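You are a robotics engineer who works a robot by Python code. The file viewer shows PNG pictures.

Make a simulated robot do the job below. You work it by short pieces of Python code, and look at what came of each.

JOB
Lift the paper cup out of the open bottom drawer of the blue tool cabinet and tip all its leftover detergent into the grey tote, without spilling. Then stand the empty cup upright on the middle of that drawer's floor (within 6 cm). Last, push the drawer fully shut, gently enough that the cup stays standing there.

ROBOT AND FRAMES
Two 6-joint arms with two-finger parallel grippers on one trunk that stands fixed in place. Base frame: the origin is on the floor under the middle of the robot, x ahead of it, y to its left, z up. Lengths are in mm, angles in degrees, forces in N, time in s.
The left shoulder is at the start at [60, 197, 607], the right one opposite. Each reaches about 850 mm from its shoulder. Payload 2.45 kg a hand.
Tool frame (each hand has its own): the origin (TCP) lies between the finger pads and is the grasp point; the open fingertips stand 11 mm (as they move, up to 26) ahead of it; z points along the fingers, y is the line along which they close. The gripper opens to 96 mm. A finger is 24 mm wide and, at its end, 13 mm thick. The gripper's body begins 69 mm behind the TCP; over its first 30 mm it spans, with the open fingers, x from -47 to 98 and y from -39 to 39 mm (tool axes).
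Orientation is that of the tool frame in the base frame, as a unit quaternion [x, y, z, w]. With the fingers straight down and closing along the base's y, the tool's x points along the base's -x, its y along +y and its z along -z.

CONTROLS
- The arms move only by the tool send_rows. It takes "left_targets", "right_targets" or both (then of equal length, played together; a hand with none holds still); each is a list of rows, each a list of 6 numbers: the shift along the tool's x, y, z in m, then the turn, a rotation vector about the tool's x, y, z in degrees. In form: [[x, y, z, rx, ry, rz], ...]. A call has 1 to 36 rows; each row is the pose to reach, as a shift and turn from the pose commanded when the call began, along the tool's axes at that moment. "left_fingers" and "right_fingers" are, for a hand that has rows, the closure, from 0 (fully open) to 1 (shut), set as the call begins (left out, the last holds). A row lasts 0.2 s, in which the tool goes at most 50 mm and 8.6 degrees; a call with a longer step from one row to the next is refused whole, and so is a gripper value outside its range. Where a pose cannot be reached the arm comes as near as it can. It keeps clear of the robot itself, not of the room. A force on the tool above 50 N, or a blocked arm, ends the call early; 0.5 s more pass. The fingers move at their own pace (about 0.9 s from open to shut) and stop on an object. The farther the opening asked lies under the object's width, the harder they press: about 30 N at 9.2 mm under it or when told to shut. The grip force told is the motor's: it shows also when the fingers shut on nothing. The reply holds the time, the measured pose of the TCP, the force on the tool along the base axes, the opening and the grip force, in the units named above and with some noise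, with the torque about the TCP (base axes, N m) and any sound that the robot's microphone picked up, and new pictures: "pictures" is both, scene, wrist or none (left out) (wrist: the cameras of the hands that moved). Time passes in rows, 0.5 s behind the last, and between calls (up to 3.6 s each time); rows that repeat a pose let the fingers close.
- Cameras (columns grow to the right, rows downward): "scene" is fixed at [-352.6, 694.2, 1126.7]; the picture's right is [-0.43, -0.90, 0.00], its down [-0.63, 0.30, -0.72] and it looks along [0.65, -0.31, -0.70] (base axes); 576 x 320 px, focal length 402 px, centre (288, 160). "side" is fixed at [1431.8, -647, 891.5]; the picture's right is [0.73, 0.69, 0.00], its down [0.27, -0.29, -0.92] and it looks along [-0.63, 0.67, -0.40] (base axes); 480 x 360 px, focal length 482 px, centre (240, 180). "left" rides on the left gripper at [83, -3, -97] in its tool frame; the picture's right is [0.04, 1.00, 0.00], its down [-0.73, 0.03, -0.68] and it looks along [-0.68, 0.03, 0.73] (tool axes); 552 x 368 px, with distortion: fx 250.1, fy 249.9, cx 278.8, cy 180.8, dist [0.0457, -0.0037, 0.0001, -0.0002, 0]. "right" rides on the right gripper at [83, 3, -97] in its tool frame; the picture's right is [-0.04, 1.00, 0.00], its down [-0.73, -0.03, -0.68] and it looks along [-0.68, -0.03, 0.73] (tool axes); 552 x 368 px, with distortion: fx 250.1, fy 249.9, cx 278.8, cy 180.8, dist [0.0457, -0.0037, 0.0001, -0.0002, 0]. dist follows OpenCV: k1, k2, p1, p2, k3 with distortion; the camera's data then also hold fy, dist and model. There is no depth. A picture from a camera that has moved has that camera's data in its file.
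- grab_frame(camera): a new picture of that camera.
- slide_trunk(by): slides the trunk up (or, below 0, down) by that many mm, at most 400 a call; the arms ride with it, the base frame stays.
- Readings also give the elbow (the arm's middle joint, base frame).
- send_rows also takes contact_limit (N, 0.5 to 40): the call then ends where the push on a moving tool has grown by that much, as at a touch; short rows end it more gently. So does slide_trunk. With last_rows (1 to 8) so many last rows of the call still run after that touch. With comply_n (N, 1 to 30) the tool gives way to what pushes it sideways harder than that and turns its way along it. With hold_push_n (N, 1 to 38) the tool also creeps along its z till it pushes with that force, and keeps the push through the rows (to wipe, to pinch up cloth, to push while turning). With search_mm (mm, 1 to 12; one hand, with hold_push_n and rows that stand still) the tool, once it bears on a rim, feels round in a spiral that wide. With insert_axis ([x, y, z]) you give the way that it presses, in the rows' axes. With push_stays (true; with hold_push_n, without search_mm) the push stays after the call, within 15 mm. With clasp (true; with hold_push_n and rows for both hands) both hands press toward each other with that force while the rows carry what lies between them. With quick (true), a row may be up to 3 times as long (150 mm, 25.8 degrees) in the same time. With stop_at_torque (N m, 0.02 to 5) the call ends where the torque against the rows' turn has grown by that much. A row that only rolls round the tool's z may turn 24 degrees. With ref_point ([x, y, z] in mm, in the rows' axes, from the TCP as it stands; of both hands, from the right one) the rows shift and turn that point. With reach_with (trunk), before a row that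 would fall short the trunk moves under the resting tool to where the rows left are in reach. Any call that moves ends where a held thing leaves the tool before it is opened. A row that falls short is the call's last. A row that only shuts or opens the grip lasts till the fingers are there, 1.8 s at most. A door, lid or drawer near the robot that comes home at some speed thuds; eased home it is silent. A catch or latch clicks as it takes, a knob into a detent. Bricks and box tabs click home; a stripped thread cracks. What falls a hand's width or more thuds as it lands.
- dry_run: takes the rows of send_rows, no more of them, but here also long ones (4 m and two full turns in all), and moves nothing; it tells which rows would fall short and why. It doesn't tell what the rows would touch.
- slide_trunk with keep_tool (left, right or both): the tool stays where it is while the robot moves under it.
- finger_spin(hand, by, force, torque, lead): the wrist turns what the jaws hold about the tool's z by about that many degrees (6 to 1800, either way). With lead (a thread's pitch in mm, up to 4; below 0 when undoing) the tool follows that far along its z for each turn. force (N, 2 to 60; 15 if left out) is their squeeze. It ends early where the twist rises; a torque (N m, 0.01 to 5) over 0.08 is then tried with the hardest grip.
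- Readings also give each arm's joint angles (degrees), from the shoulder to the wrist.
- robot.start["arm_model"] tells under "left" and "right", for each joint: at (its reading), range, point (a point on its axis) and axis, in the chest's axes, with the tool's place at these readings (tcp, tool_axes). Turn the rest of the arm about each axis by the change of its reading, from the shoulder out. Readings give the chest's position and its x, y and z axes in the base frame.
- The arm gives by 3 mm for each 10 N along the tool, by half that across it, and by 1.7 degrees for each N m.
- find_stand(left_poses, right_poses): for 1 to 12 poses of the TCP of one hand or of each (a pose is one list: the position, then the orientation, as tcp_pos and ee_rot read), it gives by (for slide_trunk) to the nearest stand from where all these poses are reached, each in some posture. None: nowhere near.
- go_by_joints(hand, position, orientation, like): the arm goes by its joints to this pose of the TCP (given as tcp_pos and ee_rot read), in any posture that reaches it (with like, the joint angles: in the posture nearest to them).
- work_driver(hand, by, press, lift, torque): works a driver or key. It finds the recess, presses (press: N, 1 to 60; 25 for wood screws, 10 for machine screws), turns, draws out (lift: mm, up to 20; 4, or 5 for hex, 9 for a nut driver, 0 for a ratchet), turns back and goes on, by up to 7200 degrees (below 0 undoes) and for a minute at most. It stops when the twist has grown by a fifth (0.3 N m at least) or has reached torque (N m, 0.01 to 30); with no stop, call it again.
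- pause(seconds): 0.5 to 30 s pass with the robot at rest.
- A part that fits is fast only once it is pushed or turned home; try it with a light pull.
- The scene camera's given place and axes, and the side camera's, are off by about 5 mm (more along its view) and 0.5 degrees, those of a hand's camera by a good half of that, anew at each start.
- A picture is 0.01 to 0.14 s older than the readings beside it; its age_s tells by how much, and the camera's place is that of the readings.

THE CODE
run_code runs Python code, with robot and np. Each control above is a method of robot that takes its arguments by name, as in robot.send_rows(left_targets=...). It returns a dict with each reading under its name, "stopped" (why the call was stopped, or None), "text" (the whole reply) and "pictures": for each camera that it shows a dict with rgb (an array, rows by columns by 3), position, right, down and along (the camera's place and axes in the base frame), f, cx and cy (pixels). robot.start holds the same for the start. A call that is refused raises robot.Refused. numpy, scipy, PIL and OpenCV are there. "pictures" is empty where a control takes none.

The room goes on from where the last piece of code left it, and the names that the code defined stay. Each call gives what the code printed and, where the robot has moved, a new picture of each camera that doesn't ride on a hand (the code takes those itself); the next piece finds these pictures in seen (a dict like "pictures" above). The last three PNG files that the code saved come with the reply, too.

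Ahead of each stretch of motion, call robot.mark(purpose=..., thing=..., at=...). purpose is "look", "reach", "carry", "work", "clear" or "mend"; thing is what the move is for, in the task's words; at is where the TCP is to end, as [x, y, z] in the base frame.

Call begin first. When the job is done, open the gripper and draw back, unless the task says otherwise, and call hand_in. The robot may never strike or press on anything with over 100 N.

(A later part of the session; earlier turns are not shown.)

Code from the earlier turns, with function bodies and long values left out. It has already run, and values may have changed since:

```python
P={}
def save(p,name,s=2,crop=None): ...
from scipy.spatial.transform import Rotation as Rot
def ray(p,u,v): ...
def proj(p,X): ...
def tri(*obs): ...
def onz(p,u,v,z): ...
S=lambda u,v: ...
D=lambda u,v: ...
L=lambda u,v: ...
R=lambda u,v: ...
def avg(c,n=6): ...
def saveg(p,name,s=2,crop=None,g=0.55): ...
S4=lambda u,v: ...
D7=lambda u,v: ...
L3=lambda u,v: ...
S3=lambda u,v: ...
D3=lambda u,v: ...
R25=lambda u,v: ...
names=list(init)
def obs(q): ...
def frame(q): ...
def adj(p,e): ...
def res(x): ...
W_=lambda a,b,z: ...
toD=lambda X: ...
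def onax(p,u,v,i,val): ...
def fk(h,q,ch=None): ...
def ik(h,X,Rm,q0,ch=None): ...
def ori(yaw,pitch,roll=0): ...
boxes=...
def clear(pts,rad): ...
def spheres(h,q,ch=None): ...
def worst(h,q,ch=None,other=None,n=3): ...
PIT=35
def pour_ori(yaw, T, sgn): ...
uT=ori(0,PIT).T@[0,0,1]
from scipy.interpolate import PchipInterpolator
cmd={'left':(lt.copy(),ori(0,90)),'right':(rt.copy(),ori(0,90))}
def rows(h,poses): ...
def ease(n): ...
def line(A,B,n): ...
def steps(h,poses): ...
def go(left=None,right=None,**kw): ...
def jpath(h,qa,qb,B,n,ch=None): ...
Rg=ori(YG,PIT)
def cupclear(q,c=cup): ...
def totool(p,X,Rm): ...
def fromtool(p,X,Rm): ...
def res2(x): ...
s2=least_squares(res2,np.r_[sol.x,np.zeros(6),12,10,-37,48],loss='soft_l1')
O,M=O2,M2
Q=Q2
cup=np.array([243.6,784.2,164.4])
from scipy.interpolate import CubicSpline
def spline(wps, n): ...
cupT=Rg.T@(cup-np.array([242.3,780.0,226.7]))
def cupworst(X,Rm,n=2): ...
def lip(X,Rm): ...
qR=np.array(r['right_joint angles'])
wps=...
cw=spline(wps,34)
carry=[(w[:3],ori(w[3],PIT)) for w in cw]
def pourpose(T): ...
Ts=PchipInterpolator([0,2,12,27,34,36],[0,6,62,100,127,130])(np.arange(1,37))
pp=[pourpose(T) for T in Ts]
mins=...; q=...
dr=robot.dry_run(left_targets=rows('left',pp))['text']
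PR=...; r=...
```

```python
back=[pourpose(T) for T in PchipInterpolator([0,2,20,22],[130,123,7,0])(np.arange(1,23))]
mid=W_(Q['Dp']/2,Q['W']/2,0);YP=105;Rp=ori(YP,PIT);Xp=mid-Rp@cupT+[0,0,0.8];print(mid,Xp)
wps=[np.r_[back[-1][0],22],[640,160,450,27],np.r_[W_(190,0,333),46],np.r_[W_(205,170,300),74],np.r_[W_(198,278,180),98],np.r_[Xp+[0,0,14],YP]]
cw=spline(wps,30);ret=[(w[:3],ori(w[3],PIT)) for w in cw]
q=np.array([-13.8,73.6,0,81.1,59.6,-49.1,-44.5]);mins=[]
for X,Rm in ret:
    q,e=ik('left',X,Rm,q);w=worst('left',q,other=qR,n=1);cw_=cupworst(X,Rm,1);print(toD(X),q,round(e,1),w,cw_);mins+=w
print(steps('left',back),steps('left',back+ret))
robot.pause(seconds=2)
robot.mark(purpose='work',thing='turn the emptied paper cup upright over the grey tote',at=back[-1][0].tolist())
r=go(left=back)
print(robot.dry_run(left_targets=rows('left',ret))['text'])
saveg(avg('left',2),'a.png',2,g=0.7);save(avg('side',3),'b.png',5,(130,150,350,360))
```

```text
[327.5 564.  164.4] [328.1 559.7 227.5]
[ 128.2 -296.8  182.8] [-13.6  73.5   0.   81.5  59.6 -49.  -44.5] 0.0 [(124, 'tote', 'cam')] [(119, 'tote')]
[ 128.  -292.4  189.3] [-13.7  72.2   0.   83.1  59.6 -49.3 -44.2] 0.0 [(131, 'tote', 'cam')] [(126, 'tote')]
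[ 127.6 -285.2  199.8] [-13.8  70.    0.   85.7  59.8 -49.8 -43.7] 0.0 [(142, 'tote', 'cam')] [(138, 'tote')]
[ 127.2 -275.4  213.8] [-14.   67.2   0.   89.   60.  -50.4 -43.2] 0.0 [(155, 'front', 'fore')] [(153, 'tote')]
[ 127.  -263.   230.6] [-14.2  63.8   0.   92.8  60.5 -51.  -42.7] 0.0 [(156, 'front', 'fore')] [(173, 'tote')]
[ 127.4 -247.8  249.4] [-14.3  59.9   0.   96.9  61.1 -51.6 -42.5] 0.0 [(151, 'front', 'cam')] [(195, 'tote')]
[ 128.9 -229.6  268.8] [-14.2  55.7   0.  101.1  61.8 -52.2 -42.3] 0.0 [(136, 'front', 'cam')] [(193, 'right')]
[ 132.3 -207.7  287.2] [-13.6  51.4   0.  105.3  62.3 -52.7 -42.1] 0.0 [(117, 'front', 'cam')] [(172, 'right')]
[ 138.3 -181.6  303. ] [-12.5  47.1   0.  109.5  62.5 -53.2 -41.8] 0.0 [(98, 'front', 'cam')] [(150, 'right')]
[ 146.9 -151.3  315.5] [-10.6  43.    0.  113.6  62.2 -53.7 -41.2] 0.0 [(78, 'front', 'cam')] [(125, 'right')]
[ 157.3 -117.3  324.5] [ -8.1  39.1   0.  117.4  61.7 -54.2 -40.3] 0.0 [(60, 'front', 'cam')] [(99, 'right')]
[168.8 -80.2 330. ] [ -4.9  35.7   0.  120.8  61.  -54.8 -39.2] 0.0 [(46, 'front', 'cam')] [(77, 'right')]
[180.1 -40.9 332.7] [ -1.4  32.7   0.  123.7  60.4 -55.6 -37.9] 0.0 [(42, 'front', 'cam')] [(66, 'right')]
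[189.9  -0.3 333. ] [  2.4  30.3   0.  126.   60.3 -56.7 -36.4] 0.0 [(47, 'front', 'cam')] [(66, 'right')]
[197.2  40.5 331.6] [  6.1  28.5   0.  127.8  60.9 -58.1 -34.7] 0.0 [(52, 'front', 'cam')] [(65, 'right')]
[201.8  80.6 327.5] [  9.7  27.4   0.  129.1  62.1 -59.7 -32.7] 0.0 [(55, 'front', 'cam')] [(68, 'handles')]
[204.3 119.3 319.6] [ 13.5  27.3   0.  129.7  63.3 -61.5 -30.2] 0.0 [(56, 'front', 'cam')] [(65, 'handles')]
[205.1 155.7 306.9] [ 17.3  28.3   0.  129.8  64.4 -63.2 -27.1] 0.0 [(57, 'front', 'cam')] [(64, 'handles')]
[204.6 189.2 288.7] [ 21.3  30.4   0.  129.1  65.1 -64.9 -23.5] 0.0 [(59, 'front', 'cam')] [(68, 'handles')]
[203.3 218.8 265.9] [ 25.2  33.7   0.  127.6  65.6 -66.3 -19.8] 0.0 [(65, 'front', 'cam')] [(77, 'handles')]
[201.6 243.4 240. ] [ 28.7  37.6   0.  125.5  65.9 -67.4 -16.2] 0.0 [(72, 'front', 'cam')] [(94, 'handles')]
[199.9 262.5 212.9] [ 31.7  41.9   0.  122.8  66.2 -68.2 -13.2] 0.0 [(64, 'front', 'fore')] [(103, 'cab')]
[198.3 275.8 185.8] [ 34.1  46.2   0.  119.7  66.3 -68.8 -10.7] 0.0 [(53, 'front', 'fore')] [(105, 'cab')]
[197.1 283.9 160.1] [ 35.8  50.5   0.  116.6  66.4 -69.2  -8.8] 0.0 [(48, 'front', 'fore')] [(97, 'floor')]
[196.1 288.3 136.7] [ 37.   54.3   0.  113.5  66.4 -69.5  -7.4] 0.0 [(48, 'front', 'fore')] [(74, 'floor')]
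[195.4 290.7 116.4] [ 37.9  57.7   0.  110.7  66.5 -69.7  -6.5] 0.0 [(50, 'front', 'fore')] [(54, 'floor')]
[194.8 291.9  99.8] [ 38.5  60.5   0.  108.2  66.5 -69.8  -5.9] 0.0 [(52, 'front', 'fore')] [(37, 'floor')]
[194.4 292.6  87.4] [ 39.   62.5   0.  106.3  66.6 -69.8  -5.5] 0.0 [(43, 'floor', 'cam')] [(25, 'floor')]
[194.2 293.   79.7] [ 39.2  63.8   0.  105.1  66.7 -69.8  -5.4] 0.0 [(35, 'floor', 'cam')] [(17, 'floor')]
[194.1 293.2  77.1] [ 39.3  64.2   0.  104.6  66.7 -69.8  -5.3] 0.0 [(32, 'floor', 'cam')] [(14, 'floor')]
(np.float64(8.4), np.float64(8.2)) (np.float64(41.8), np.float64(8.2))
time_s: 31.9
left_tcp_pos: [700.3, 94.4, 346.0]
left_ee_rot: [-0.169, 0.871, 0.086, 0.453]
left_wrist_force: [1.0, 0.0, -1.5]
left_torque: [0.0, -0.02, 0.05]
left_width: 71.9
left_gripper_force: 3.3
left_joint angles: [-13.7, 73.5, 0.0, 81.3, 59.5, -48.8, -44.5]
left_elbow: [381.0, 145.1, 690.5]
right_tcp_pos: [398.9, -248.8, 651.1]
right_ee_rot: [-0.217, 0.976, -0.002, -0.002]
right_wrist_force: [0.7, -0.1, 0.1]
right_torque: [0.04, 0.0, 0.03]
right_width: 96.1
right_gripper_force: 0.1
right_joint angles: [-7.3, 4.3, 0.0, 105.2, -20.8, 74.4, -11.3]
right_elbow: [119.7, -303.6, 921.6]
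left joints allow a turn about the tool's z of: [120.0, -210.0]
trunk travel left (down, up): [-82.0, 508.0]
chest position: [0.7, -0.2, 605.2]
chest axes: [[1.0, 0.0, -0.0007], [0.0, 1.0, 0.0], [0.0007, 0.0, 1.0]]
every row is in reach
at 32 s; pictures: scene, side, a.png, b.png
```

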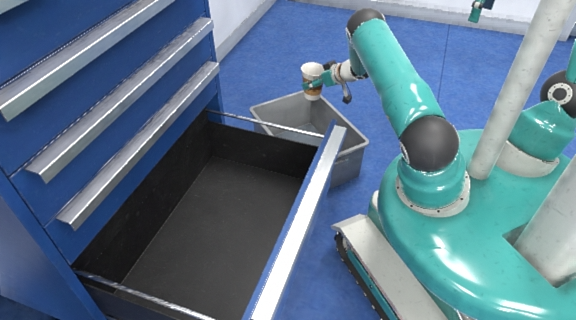

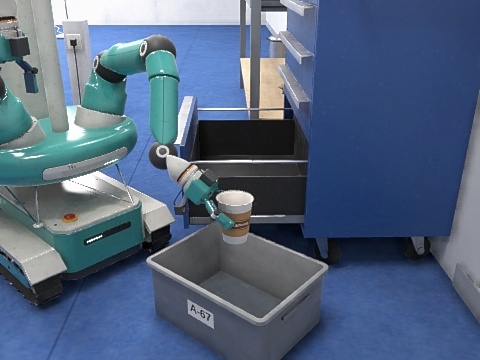

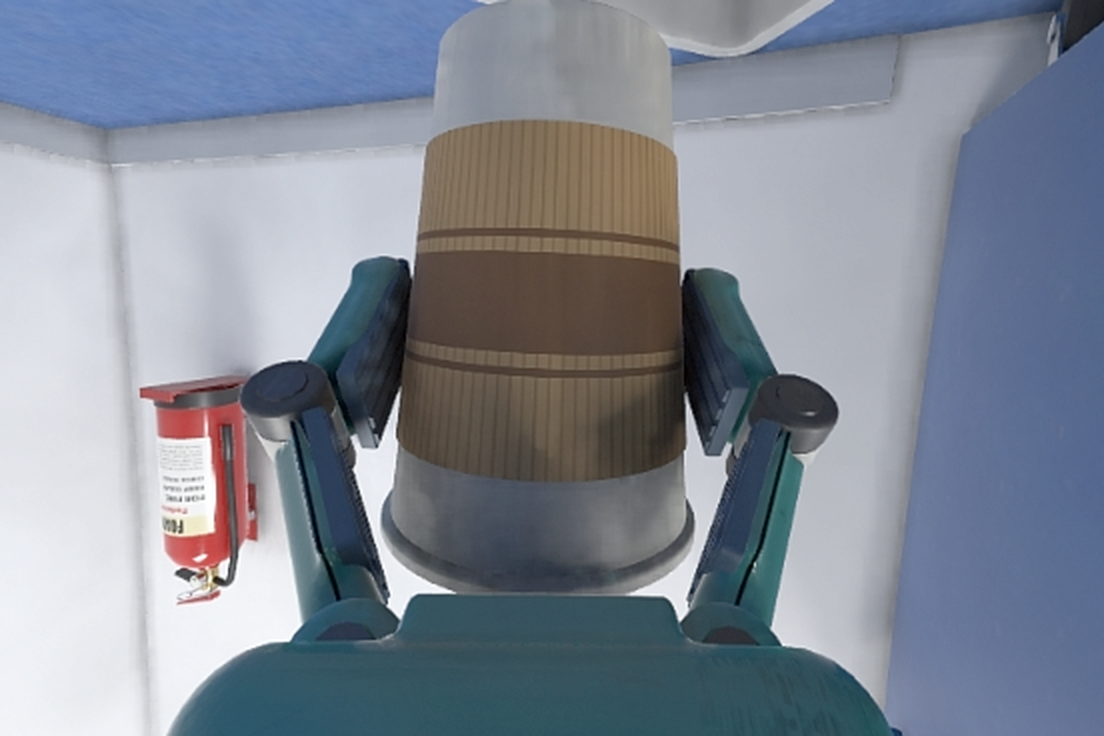

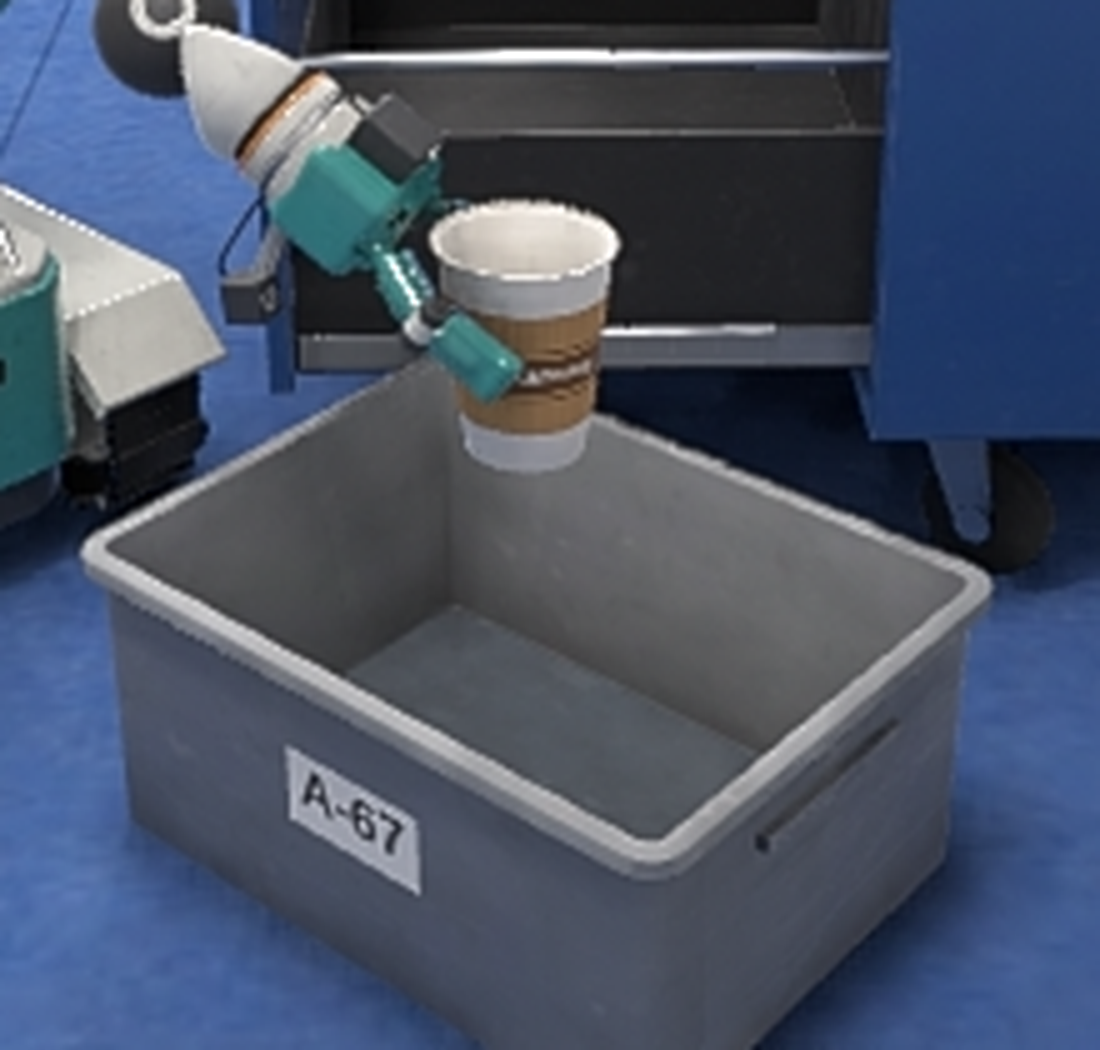

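```python
robot.mark(purpose='carry',thing='empty paper cup',at=Xp.tolist())
r=go(left=ret)
if not r['stopped']:
    X0=cmd['left'][0]
    r=go(left=[(X0-[0,0,d],Rp) for d in [3,6,9,11,12.5,14,15,16]],contact_limit=2.5)
saveg(avg('left',2),'a.png',2,g=0.7);saveg(avg('scene',3),'b.png',5,(120,100,330,300),0.7)
```

```text
time_s: 38.2
left_tcp_pos: [328.2, 559.5, 243.3]
left_ee_rot: [0.702, -0.541, -0.367, -0.282]
left_wrist_force: [-0.1, -0.3, -0.2]
left_torque: [0.04, 0.0, 0.01]
left_width: 71.9
left_gripper_force: 3.2
left_joint angles: [39.1, 63.7, 0.0, 105.3, 66.7, -69.9, -5.2]
left_elbow: [303.6, 425.8, 649.1]
right_tcp_pos: [398.8, -248.8, 651.2]
right_ee_rot: [-0.217, 0.976, -0.002, -0.002]
right_wrist_force: [0.3, 0.2, 0.2]
right_torque: [-0.01, 0.01, 0.04]
right_width: 96.1
right_gripper_force: 0.1
right_joint angles: [-7.3, 4.3, 0.0, 105.2, -20.8, 74.3, -11.3]
right_elbow: [119.7, -303.6, 921.6]
left joints allow a turn about the tool's z of: [160.0, -170.0]
trunk travel left (down, up): [-82.0, 508.0]
chest position: [0.6, -0.2, 605.2]
chest axes: [[1.0, 0.0, -0.0005], [0.0, 1.0, -0.0001], [0.0005, 0.0001, 1.0]]
time_s: 39.9
left_tcp_pos: [328.4, 560.5, 228.9]
left_ee_rot: [0.702, -0.541, -0.367, -0.282]
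left_wrist_force: [-0.8, 0.8, 1.8]
left_torque: [0.04, -0.02, 0.02]
left_width: 71.9
left_gripper_force: 3.8
left_joint angles: [39.8, 66.3, 0.0, 103.0, 65.9, -69.9, -4.9]
left_elbow: [306.2, 425.0, 631.9]
right_tcp_pos: [398.8, -248.8, 651.2]
right_ee_rot: [-0.217, 0.976, -0.002, -0.002]
right_wrist_force: [-0.5, 0.5, 0.0]
right_torque: [-0.03, 0.01, -0.02]
right_width: 96.1
right_gripper_force: 0.1
right_joint angles: [-7.3, 4.3, 0.0, 105.2, -20.8, 74.3, -11.3]
right_elbow: [119.7, -303.6, 921.6]
left joints allow a turn about the tool's z of: [160.0, -170.0]
trunk travel left (down, up): [-82.0, 508.0]
chest position: [0.6, -0.2, 605.2]
chest axes: [[1.0, 0.0, -0.0004], [0.0, 1.0, 0.0001], [0.0004, -0.0001, 1.0]]
at 40 s; pictures: scene, side, a.png, b.png
```

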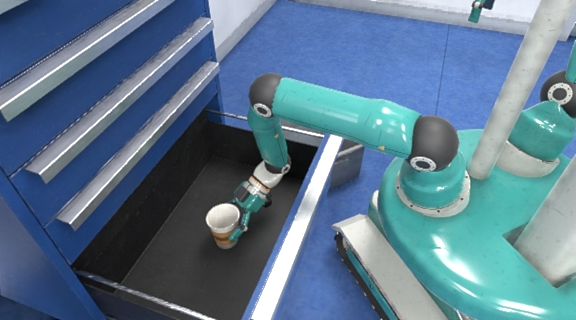

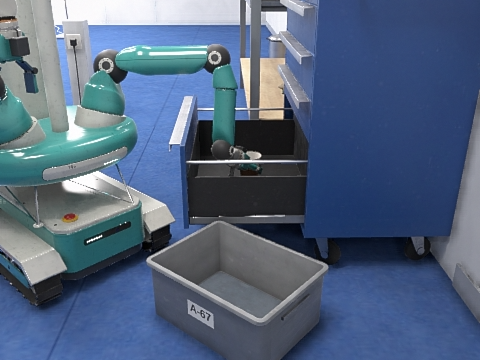

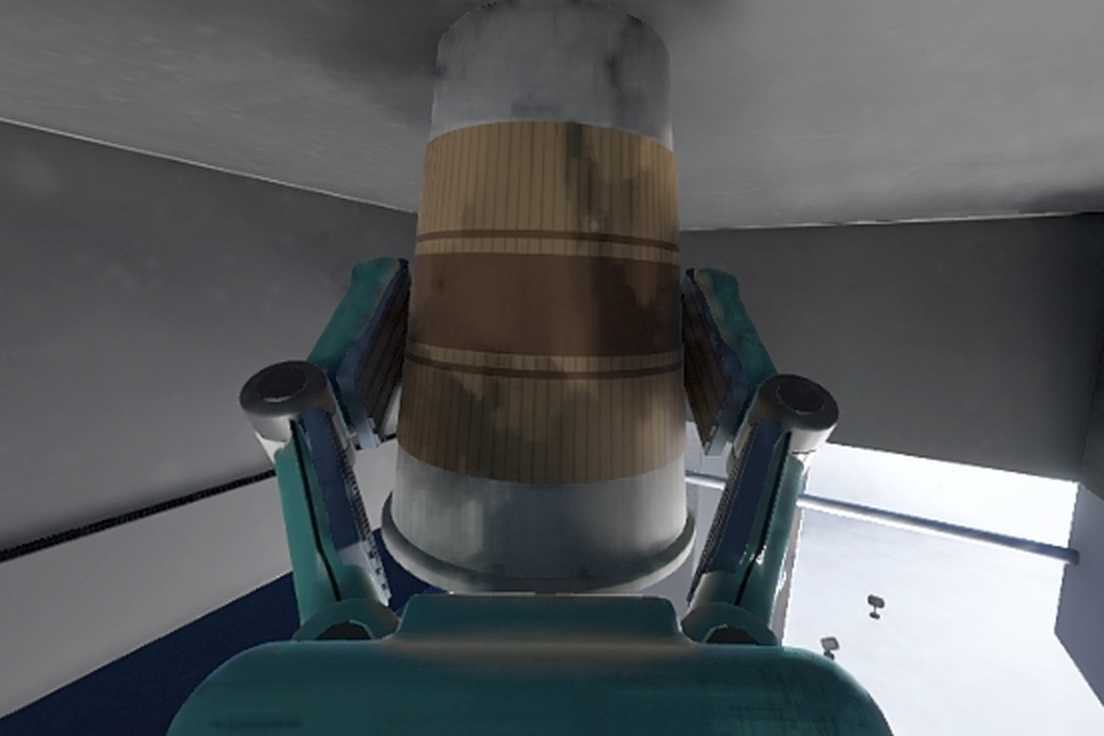

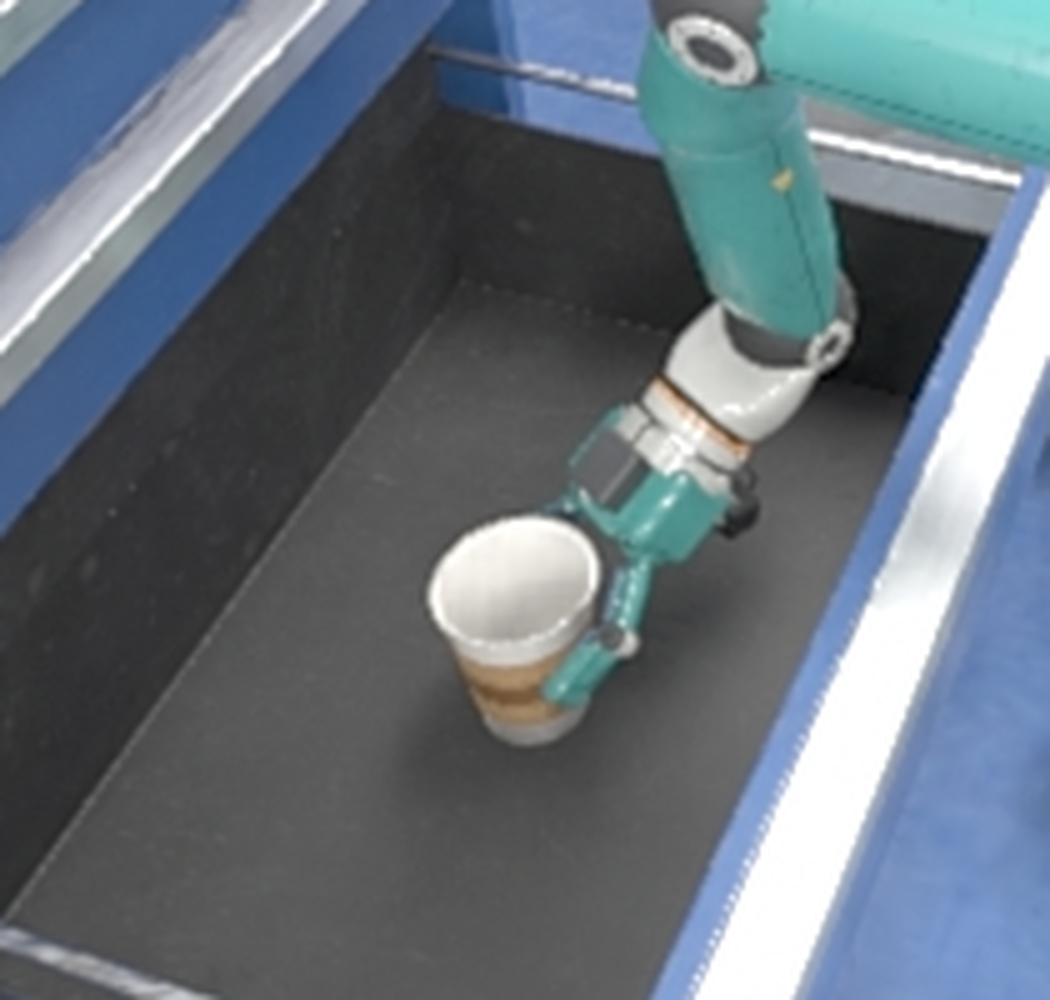

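```python
tipT=np.array([-11.5,0,24.])
def pushpose(a,b,pitch,yaw=45,z=242):
    Rm=ori(yaw,pitch);return W_(a,b,z)-Rm@tipT,Rm
for b,p0,p1,y0,y1 in [(400,65,35,45,45),(450,55,35,45,45),(480,45,35,45,45),(500,35,35,45,45),(480,55,35,65,55),(350,75,35,45,45)]:
    q=np.array([90,0,0,135,0,-30,0.]);print(b,p0,p1,y0,y1)
    for s in [0,.15,.3,.5,.75,1]:
        X,Rm=pushpose(-72+s*394,b,p0+(p1-p0)*s,y0+(y1-y0)*s);q,e=ik('left',X,Rm,q);print('  ',X,q,round(e,1))
```

```text
400 65 35 45 45
   [ 49.9 432.4 423.3] [ 116.6    4.1    0.   147.    72.4   33.8 -141.3] 41.7
   [ 90.7 473.3 421.7] [ 104.8    4.9    0.   147.    91.9   30.3 -149.6] 29.7
   [131.7 514.3 419.9] [  94.7    7.5    0.   147.   117.7   31.  -166.2] 12.8
   [186.5 569.1 417.4] [  85.2   12.7    0.   140.7  132.6   33.5 -172. ] 5.8
   [255.3 638.  414.2] [  76.9   21.1    0.   127.   140.3   34.4 -172. ] 6.3
   [324.3 707.1 410.8] [  71.    30.8    0.   110.4  145.6   34.5 -172. ] 4.3
450 55 35 45 45
   [ 12.6 465.9 419.5] [129.   12.9   0.  147.  -92.3 -47.2  11. ] 15.4
   [ 54.  507.2 418.3] [116.9  12.6   0.  147.  -77.9 -45.7   8.8] 7.6
   [ 95.3 548.6 417. ] [105.7  13.7   0.  144.9 -64.3 -44.7   6.3] 0.0
   [150.5 603.9 415.3] [ 94.1  17.2   0.  136.6 -54.7 -42.3   8.2] 0.0
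   [219.7 673.1 413.1] [ 83.6  23.7   0.  122.8 -47.2 -38.6  11. ] 0.0
   [289.  742.4 410.8] [ 76.4  32.2   0.  105.3 -44.2 -33.9  15.1] 0.0
480 45 35 45 45
   [ -9.9 485.7 415.3] [129.   18.6   0.  146.6 -81.8 -53.8   0.1] 23.8
   [ 31.7 527.4 414.6] [123.3  20.1   0.  144.2 -77.7 -57.3   1.4] 0.0
   [ 73.3 569.  414. ] [112.1  19.8   0.  140.7 -68.7 -54.5   4.6] 0.0
   [128.8 624.6 413.1] [ 99.6  21.4   0.  132.9 -59.5 -49.5   8.8] 0.0
   [198.3 694.1 411.9] [ 87.9  26.    0.  119.1 -52.9 -42.   14.3] 0.0
   [267.7 763.6 410.8] [ 79.7  33.4   0.  101.  -52.2 -33.6  21.9] 0.0
500 35 35 45 45
   [-24.9 499.  410.8] [129.   26.    0.  142.9 -78.6 -62.5  -4.3] 43.6
   [ 16.9 540.8 410.8] [127.3  27.7   0.  139.7 -80.1 -67.4  -1.7] 0.0
   [ 58.6 582.7 410.8] [116.1  25.8   0.  137.1 -70.9 -63.5   2.2] 0.0
   [114.3 638.4 410.8] [103.2  25.3   0.  130.1 -61.7 -56.3   8. ] 0.0
   [184.  708.1 410.8] [ 90.7  28.1   0.  116.5 -55.7 -45.4  15.6] 0.0
   [253.6 777.8 410.8] [ 81.8  34.4   0.   97.9 -57.5 -33.6  26.6] 0.0
480 55 35 65 55
   [ -2.  482.5 419.5] [126.8  11.4   0.  147.  -80.2 -43.   21.7] 29.1
   [ 39.  523.9 418.3] [113.7  11.3   0.  147.  -63.1 -41.1  15.6] 19.4
   [ 79.9 565.5 417. ] [101.9  12.9   0.  147.  -43.3 -43.1   5.3] 2.0
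   [134.5 621.1 415.3] [ 90.9  16.8   0.  138.4 -33.8 -41.1   4.1] 0.0
   [202.8 690.8 413.1] [ 81.6  23.6   0.  123.7 -28.3 -37.1   4.6] 0.0
   [271.2 760.7 410.8] [ 75.5  32.2   0.  105.4 -27.8 -32.1   7.4] 0.0
350 75 35 45 45
   [ 87.5 399.3 426.7] [ 95.   -2.6   0.  147.   36.5  21.8 -85.6] 55.8
   [127.9 439.7 424.7] [  86.2   -0.6    0.   147.    63.2   14.1 -104.3] 40.4
   [168.4 480.2 422.6] [  79.6    3.     0.   147.   120.3   14.1 -155.6] 22.5
   [222.6 534.5 419.5] [  75.2    9.3    0.   142.7  140.8   24.2 -172. ] 12.7
   [290.9 602.9 415.3] [  70.1   19.1    0.   129.2  145.3   29.5 -172. ] 16.6
   [359.7 671.7 410.8] [  66.3   30.     0.   113.1  148.7   33.9 -172. ] 17.2
at 40 s; pictures: none, as the robot has not moved
```

```python
def handpts(X,Rm):
    pts=[];nm=[]
    def box(n,xs,ys,zs):
        for x in np.linspace(*xs,3):
            for y in np.linspace(*ys,3):
                for z in np.linspace(*zs,5):pts.append([x,y,z]);nm.append(n)
    box('knuckle',(-14,14),(-26,26),(-70,-14));box('body',(-30,30),(-40,40),(-135,-69));box('box',(-48,-30),(-25,25),(-130,-78));box('cam',(62,100),(-25,22),(-122,-80));box('wrist',(-40,40),(-40,40),(-250,-135))
    return (X+np.array(pts)@Rm.T-O)@M,nm
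def pushclear(X,Rm,sh):
    d,nm=handpts(X,Rm);out=[]
    for n,(lo,hi) in boxes.items():
        s=np.array([sh if n in('front','handle','right','left','floor') else 0,0,0])
        v=np.linalg.norm(np.maximum(0,np.maximum(np.array(lo)+s-d,d-np.array(hi)-s)),axis=1);out.append((int(v.min()),n,nm[v.argmin()]))
    return sorted(out)[:3]
tipT=np.array([-11,-11,23.])
for b,p0,p1,y0,y1 in [(100,45,45,90,90),(100,40,40,85,85),(80,40,40,80,80),(130,40,35,100,75),(150,35,35,100,75)]:
    q=np.array([-20,20,0,135,90,-70,0.]);print(b,p0,p1,y0,y1)
    for s in [0,.25,.5,1]:
        X,Rm=pushpose(-72+s*394,b,p0+(p1-p0)*s,y0+(y1-y0)*s);q,e=ik('left',X,Rm,q);print('  ',X,q,round(e,1),pushclear(X,Rm,max(0,-19+s*394)) if s in(0,1) else '')
        if s==0: print('   ',robot.find_stand(left_poses=[X.tolist()+Rot.from_matrix(Rm).as_quat().tolist()])['text'])
```

```text
100 45 45 90 90
   [265.6 210.8 414.9] [-30.7  46.7   0.  146.2 114.7 -59.1  12.9] 0.0 [(25, 'handle', 'knuckle'), (60, 'front', 'knuckle'), (117, 'right', 'knuckle')]
    by: 0.0
   [335.2 280.5 414.9] [-11.6  41.5   0.  139.1 101.4 -64.9   0.6] 0.0 
   [404.9 350.2 414.9] [  1.5  39.9   0.  126.2  95.  -65.5 -15.3] 0.0 
   [544.1 489.6 414.9] [ 16.1  49.4   0.   85.7  97.8 -61.6 -50.4] 0.0 [(11, 'handle', 'knuckle'), (25, 'handles', 'box'), (39, 'cab', 'knuckle')]
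100 40 40 85 85
   [263.5 211.2 412.8] [-34.1  51.6   0.  146.9 112.6 -61.7  16.3] 0.0 [(29, 'handle', 'knuckle'), (63, 'front', 'knuckle'), (119, 'right', 'knuckle')]
    by: 0.0
   [333.1 280.9 412.8] [-13.6  45.4   0.  141.2  97.1 -69.    5.2] 0.0 
   [402.8 350.6 412.8] [  0.5  42.4   0.  129.4  88.4 -69.6 -10.6] 0.0 
   [542.  490.  412.8] [ 16.   49.3   0.   91.2  88.  -62.  -44.4] 0.0 [(12, 'handle', 'knuckle'), (36, 'handles', 'box'), (43, 'cab', 'knuckle')]
80 40 40 80 80
   [275.7 198.3 412.8] [-36.6  52.3   0.  145.8 111.1 -62.2  14.3] 0.0 [(31, 'handle', 'knuckle'), (66, 'front', 'knuckle'), (115, 'right', 'knuckle')]
    by: 0.0
   [345.3 268.  412.8] [-15.9  46.2   0.  141.   95.1 -69.    4. ] 0.0 
   [414.9 337.7 412.8] [ -1.3  42.9   0.  129.8  85.9 -69.1 -11.4] 0.0 
   [554.1 477.1 412.8] [ 14.9  49.1   0.   92.7  85.  -60.1 -44.7] 0.0 [(14, 'handle', 'knuckle'), (39, 'handles', 'box'), (46, 'cab', 'knuckle')]
130 40 35 100 75
   [248.9 229.9 412.8] [-26.4  49.4   0.  144.4 119.4 -62.5  16.4] 0.0 [(21, 'handle', 'knuckle'), (56, 'front', 'knuckle'), (125, 'right', 'knuckle')]
    by: 0.0
   [315.7 300.3 412.3] [ -9.7  45.1   0.  140.3 101.  -70.2   6.9] 0.0 
   [382.6 371.  411.7] [  3.5  42.4   0.  132.   86.3 -72.1  -6.8] 0.0 
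   [516.8 513.4 410.6] [ 20.9  45.2   0.  104.2  68.1 -59.9 -34.7] 0.0 [(16, 'handle', 'knuckle'), (50, 'cab', 'knuckle'), (51, 'front', 'knuckle')]
150 35 35 100 75
   [234.8 243.5 410.6] [-26.   53.5   0.  145.8 118.3 -64.7  21.1] 0.0 [(22, 'handle', 'knuckle'), (57, 'front', 'knuckle'), (129, 'right', 'body')]
    by: 0.0
   [301.5 314.1 410.6] [ -8.2  47.5   0.  142.6  98.6 -73.3  11.6] 0.0 
   [368.4 384.9 410.6] [  5.7  43.    0.  134.6  82.9 -74.7  -3.4] 0.0 
   [502.6 527.5 410.6] [ 23.2  43.7   0.  106.3  65.5 -59.1 -33.5] 0.0 [(16, 'handle', 'knuckle'), (50, 'cab', 'knuckle'), (51, 'front', 'knuckle')]
at 40 s; pictures: scene, side
```

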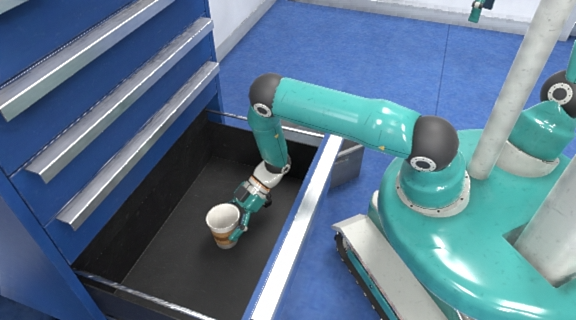

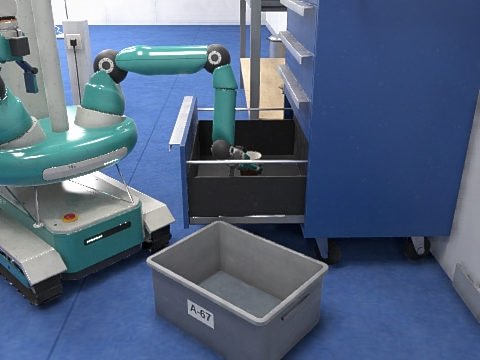

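```python
PB=85
def pushp(a):
    s=np.clip((a+53)/375,0,1);return pushpose(a,PB,40,92-12*s)
A0=pushp(-72);print(toD(A0[0]))
X0=cmd['left'][0];hp=np.array([np.cos(np.radians(YP)),np.sin(np.radians(YP)),0])
w1=spline([np.r_[X0,YP,PIT],np.r_[X0-32*hp+[0,0,26],YP,PIT],np.r_[X0-62*hp+[0,0,85],YP+2,PIT],np.r_[W_(140,190,255),YP+2,PIT]],12)
up=[(w[:3],ori(w[3],w[4])) for w in w1]
w2=spline([w1[-1],np.r_[W_(70,130,318),102,37],np.r_[W_(-45,68,318),96,39],np.r_[W_(-85,72,285),93,40],np.r_[A0[0],92,40]],15)
over=[(w[:3],ori(w[3],w[4])) for w in w2]
q=np.array(r['left_joint angles'])
for i,(X,Rm) in enumerate(up+over):
    q,e=ik('left',X,Rm,q);print(toD(X),q,round(e,1),worst('left',q,other=qR,n=2),cupclear(q,mid) if i<12 else (pushclear(X,Rm,0)[0],toD(X+Rm@tipT)))
print(steps('left',up+over),robot.dry_run(left_targets=rows('left',up+over+[pushp(a) for a in np.linspace(-53,335,8)]))['text'])
```

```text
[-96.9  74.5 248.4]
[192.2 289.9  63.7] [ 39.4  66.6   0.  102.9  66.4 -70.   -4.7] 0.0 [(19, 'floor', 'cam'), (53, 'front', 'fore')] (-5, 'tip')
[187.1 280.9  71.1] [ 37.8  65.7   0.  104.6  67.6 -70.6  -4. ] 0.0 [(26, 'floor', 'cam'), (48, 'front', 'fore')] (-3, 'tip')
[179.9 268.6  83.2] [ 35.5  64.3   0.  107.   69.7 -71.3  -3.3] 0.0 [(38, 'floor', 'cam'), (40, 'front', 'fore')] (1, 'tip')
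[172.9 256.5 101.6] [ 32.9  61.9   0.  109.6  72.7 -71.8  -3. ] 0.0 [(35, 'front', 'fore'), (50, 'right', 'fore')] (9, 'tip')
[167.  246.5 126. ] [ 30.1  58.5   0.  112.3  76.4 -72.   -3.6] 0.0 [(31, 'front', 'fore'), (49, 'handle', 'fore')] (18, 'tip')
[161.8 237.  152.9] [ 27.3  54.6   0.  114.8  80.4 -72.3  -4.8] 0.0 [(31, 'front', 'fore'), (49, 'handle', 'fore')] (41, 'tip')
[156.5 226.5 179.1] [ 24.4  51.    0.  116.9  84.1 -72.7  -6.3] 0.0 [(37, 'front', 'fore'), (54, 'handle', 'fore')] (67, 'tip')
[151.5 215.7 203.1] [ 21.5  47.7   0.  118.6  87.4 -73.2  -8.1] 0.0 [(46, 'front', 'body'), (60, 'right', 'cam')] (93, 'tip')
[146.9 205.7 223.9] [ 18.9  44.9   0.  119.9  90.3 -73.8  -9.8] 0.0 [(50, 'right', 'cam'), (52, 'front', 'cam')] (116, 'tip')
[143.3 197.5 240.3] [ 16.7  42.7   0.  120.6  92.6 -74.4 -11.3] 0.0 [(45, 'right', 'cam'), (48, 'front', 'cam')] (134, 'tip')
[140.9 192.  251.1] [ 15.3  41.3   0.  121.   94.1 -74.8 -12.4] 0.0 [(44, 'right', 'cam'), (46, 'front', 'cam')] (146, 'tip')
[140. 190. 255.] [ 14.8  40.8   0.  121.1  94.6 -75.  -12.8] 0.0 [(44, 'right', 'cam'), (45, 'front', 'cam')] (151, 'tip')
[137.6 187.9 257.8] [ 14.2  40.4   0.  121.6  95.  -75.1 -12.8] 0.0 [(42, 'front', 'cam'), (44, 'right', 'cam')] ((43, 'front', 'cam'), array([159.2, 204.8, 253.6]))
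[130.9 181.9 265.6] [ 12.5  39.2   0.  122.8  96.2 -75.3 -12.9] 0.0 [(34, 'front', 'cam'), (45, 'right', 'cam')] ((35, 'front', 'cam'), array([152.6, 198.6, 261.3]))
[120.3 172.6 277.4] [  9.9  37.4   0.  124.5  98.1 -75.6 -13.3] 0.0 [(21, 'front', 'cam'), (40, 'handle', 'cam')] ((24, 'front', 'cam'), array([142.2, 188.9, 273. ]))
[106.1 160.2 291.9] [  6.3  35.4   0.  126.3 100.8 -76.1 -13.7] 0.0 [(10, 'front', 'cam'), (27, 'handle', 'cam')] ((18, 'front', 'cam'), array([128.3, 176.1, 287.2]))
[ 88.1 144.9 306.9] [  1.7  33.5   0.  128.1 104.2 -76.8 -14.1] 0.0 [(8, 'front', 'cam'), (19, 'handle', 'cam')] ((13, 'front', 'cam'), array([110.7, 160.3, 302. ]))
[ 65.8 126.6 320. ] [ -3.7  32.3   0.  129.5 108.3 -77.7 -13.9] 0.0 [(19, 'front', 'cam'), (22, 'handle', 'cam')] ((27, 'front', 'cam'), array([ 88.7, 141.5, 314.9]))
[ 39.1 106.1 328.7] [ -9.9  32.3   0.  130.4 112.8 -78.4 -13. ] 0.0 [(32, 'front', 'cam'), (32, 'handle', 'cam')] ((37, 'front', 'cam'), array([ 62.3, 120.4, 323.4]))
[  9.6  87.  331.2] [-16.1  33.4   0.  131.3 117.3 -78.5 -11.1] 0.0 [(43, 'handle', 'cam'), (52, 'front', 'cam')] ((47, 'handle', 'cam'), array([ 33.1, 100.7, 325.8]))
[-20.5  73.2 326.9] [-21.7  35.3   0.  132.6 120.9 -77.4  -8.2] 0.0 [(52, 'handle', 'tip'), (54, 'front', 'tip')] ((63, 'front', 'knuckle'), array([  3.4,  86.2, 321.2]))
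[-48.9  67.8 316.1] [-26.5  37.7   0.  134.9 123.1 -74.8  -4.5] 0.0 [(38, 'front', 'tip'), (42, 'handle', 'tip')] ((55, 'handle', 'knuckle'), array([-24.7,  80. , 310.1]))
[-72.5  69.6 300.1] [-30.1  40.7   0.  137.8 123.8 -71.2   0.1] 0.0 [(24, 'front', 'tip'), (24, 'handle', 'tip')] ((40, 'handle', 'knuckle'), array([-48. ,  81. , 293.8]))
[-86.9  72.4 281.6] [-31.9  44.4   0.  139.5 123.  -67.8   4.5] 0.0 [(6, 'handle', 'tip'), (17, 'front', 'tip')] ((33, 'handle', 'knuckle'), array([-62.2,  83.3, 275.2]))
[-93.2  73.7 264.4] [-32.2  48.    0.  139.9 121.4 -65.7   8.1] 0.0 [(-10, 'handle', 'tip'), (18, 'front', 'tip')] ((30, 'handle', 'knuckle'), array([-68.4,  84.4, 258. ]))
[-96.   74.3 252.6] [-32.1  50.6   0.  139.9 120.1 -64.5  10.3] 0.0 [(-13, 'handle', 'tip'), (21, 'front', 'tip')] ((26, 'handle', 'knuckle'), array([-71.1,  84.9, 246.2]))
[-96.9  74.5 248.4] [-32.1  51.5   0.  139.8 119.6 -64.1  11.1] 0.0 [(-13, 'handle', 'tip'), (22, 'front', 'tip')] ((25, 'handle', 'knuckle'), array([-72.,  85., 242.]))
(np.float64(35.2), np.float64(1.9)) every row is in reach
at 40 s; pictures: scene, side
```

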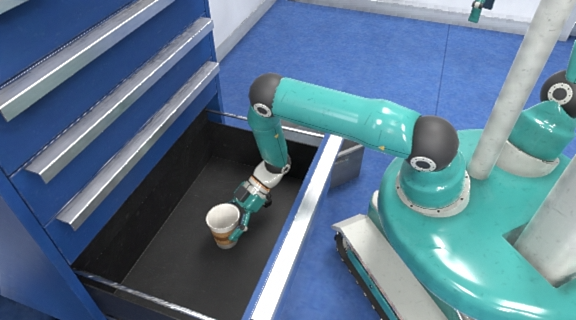

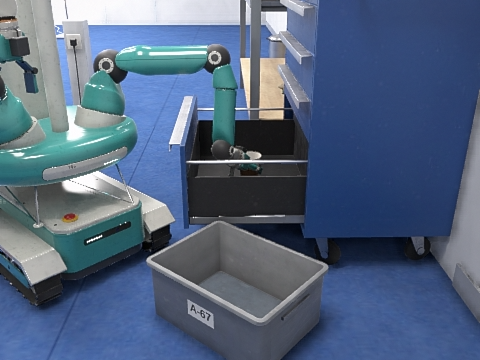

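```python
w1=spline([np.r_[X0,YP,PIT],np.r_[X0-33*hp+[0,0,25],YP,PIT],np.r_[X0-64*hp+[0,0,85],YP+2,PIT],np.r_[W_(142,190,305),YP+2,PIT]],14)
up=[(w[:3],ori(w[3],w[4])) for w in w1]
robot.mark(purpose='clear',thing='empty paper cup',at=up[-1][0].tolist())
r=go(left=[cmd['left']],left_fingers=0)
if r['left_width']>93:
    r=go(left=up)
Ps=avg('scene',4);Pd=avg('side',4)
saveg(Ps,'a.png',10,(180,180,270,270),0.8);saveg(Pd,'b.png',10,(205,115,295,205),0.7)
```

```text
time_s: 40.7
left_tcp_pos: [327.6, 560.5, 226.0]
left_ee_rot: [0.702, -0.541, -0.367, -0.282]
left_wrist_force: [-0.3, 0.0, 0.8]
left_mean force: [-0.44, 0.24, 0.41]
left_torque: [0.03, -0.01, -0.02]
left_width: 95.7
left_gripper_force: 0.0
left_joint angles: [39.8, 66.5, 0.0, 102.8, 65.9, -69.9, -5.0]
left_elbow: [305.7, 425.1, 630.9]
right_tcp_pos: [398.8, -248.8, 651.2]
right_ee_rot: [-0.217, 0.976, -0.002, -0.002]
right_wrist_force: [-1.3, -1.2, -0.4]
right_mean force: [0.5, -0.36, -0.06]
right_torque: [0.01, -0.01, -0.02]
right_width: 96.1
right_gripper_force: 0.0
right_joint angles: [-7.4, 4.3, 0.0, 105.2, -20.8, 74.4, -11.3]
right_elbow: [119.3, -307.1, 919.8]
left joints allow a turn about the tool's z of: [160.0, -170.0]
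trunk travel left (down, up): [-82.0, 508.0]
chest position: [0.6, -0.2, 605.2]
chest axes: [[1.0, 0.0, -0.0005], [0.0, 1.0, 0.0], [0.0005, 0.0, 1.0]]
time_s: 43.9
left_tcp_pos: [364.8, 450.1, 472.2]
left_ee_rot: [0.714, -0.527, -0.371, -0.274]
left_wrist_force: [-0.6, -0.4, 0.4]
left_torque: [-0.04, 0.01, 0.01]
left_width: 95.7
left_gripper_force: 0.2
left_joint angles: [12.1, 32.5, 0.0, 121.9, 99.0, -76.8, -20.2]
left_elbow: [262.6, 329.6, 840.4]
right_tcp_pos: [398.8, -248.8, 651.2]
right_ee_rot: [-0.217, 0.976, -0.002, -0.002]
right_wrist_force: [0.2, 0.1, 0.4]
right_torque: [-0.03, 0.02, 0.02]
right_width: 96.1
right_gripper_force: 0.1
right_joint angles: [-7.4, 4.3, 0.0, 105.2, -20.8, 74.4, -11.3]
right_elbow: [119.3, -307.1, 919.8]
left joints allow a turn about the tool's z of: [150.0, -190.0]
trunk travel left (down, up): [-82.0, 508.0]
chest position: [0.6, -0.2, 605.2]
chest axes: [[1.0, 0.0, -0.0005], [0.0, 1.0, 0.0], [0.0005, 0.0, 1.0]]
at 44 s; pictures: scene, side, a.png, b.png
```

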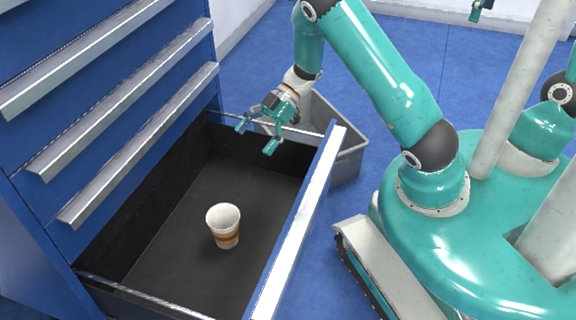

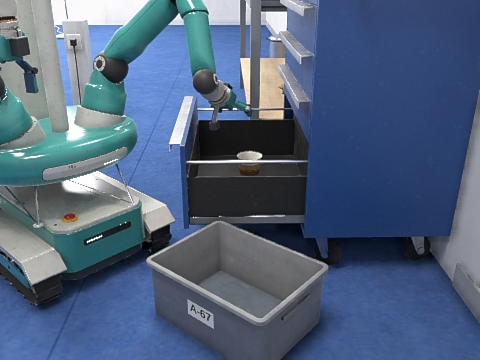

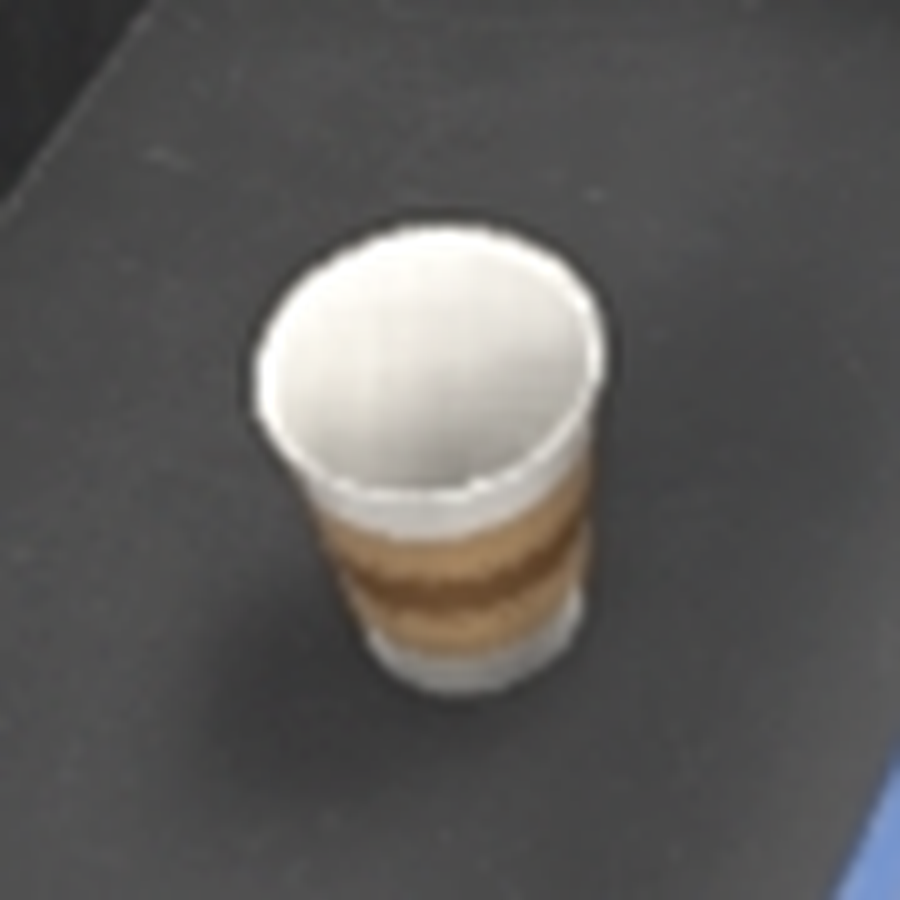

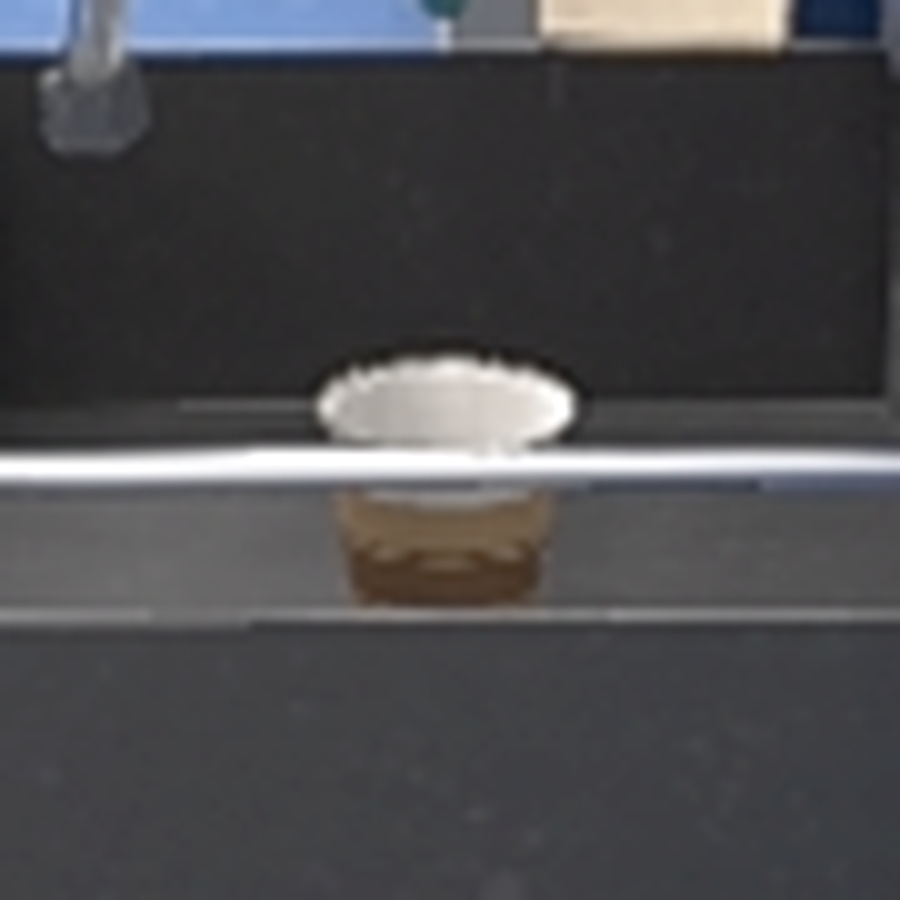

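```python
E2=s2.x[len(names):len(names)+24].reshape(4,6);Cs=adj(P['scene'],E2[0]);Cd=adj(P['side'],E2[1])
c,e=tri((Cs,223.0,216.3),(Cd,249.7,155.7));print('cup rim in drawer',toD(c),e,'middle',Q['Dp']/2,Q['W']/2)
A0=pushp(-72)
w2=spline([w1[-1],np.r_[W_(75,132,340),102,37],np.r_[W_(-45,68,325),96,39],np.r_[W_(-90,70,288),93,40],np.r_[A0[0],92,40]],15)
over=[(w[:3],ori(w[3],w[4])) for w in w2]
print([pushclear(X,Rm,0)[0] for X,Rm in over]);dr=robot.dry_run(left_targets=rows('left',over))['text'];print(dr)
if np.linalg.norm((c-mid)[:2])<25 and 'every row' in dr and min(pushclear(X,Rm,0)[0][0] for X,Rm in over)>20:
    robot.mark(purpose='reach',thing='bottom drawer handle',at=A0[0].tolist())
    r=go(left=over,left_fingers=1)
    saveg(avg('left',2),'a.png',2,g=0.9);save(avg('side',3),'b.png',6,(110,70,270,220))
```

```text
cup rim in drawer [198.1 297.7 107.7] [0.2, 0.2] middle 196.7754789949527 296.66664640950995
[(56, 'front', 'cam'), (52, 'front', 'cam'), (45, 'front', 'cam'), (39, 'front', 'cam'), (44, 'front', 'cam'), (51, 'front', 'cam'), (53, 'front', 'cam'), (60, 'handle', 'cam'), (68, 'front', 'knuckle'), (57, 'handle', 'knuckle'), (44, 'handle', 'knuckle'), (38, 'handle', 'knuckle'), (32, 'handle', 'knuckle'), (27, 'handle', 'knuckle'), (25, 'handle', 'knuckle')]
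every row is in reach
time_s: 47.3
left_tcp_pos: [278.3, 199.7, 412.6]
left_ee_rot: [0.653, -0.628, -0.306, -0.292]
left_wrist_force: [0.1, -0.4, 0.5]
left_torque: [0.0, -0.02, 0.03]
left_width: 0.0
left_gripper_force: 24.5
left_joint angles: [-32.1, 50.9, 0.0, 139.7, 120.2, -64.3, 10.5]
left_elbow: [299.5, 121.1, 829.9]
right_tcp_pos: [398.8, -248.8, 651.2]
right_ee_rot: [-0.217, 0.976, -0.002, -0.002]
right_wrist_force: [0.4, -0.3, 0.0]
right_torque: [0.02, 0.0, -0.02]
right_width: 96.1
right_gripper_force: 0.1
right_joint angles: [-7.3, 4.3, 0.0, 105.2, -20.8, 74.3, -11.3]
right_elbow: [121.7, -304.0, 914.8]
left joints allow a turn about the tool's z of: [180.0, -160.0]
trunk travel left (down, up): [-82.0, 508.0]
chest position: [0.6, -0.2, 605.2]
chest axes: [[1.0, 0.0, -0.0005], [0.0, 1.0, 0.0001], [0.0005, -0.0001, 1.0]]
at 47 s; pictures: scene, side, a.png, b.png
```

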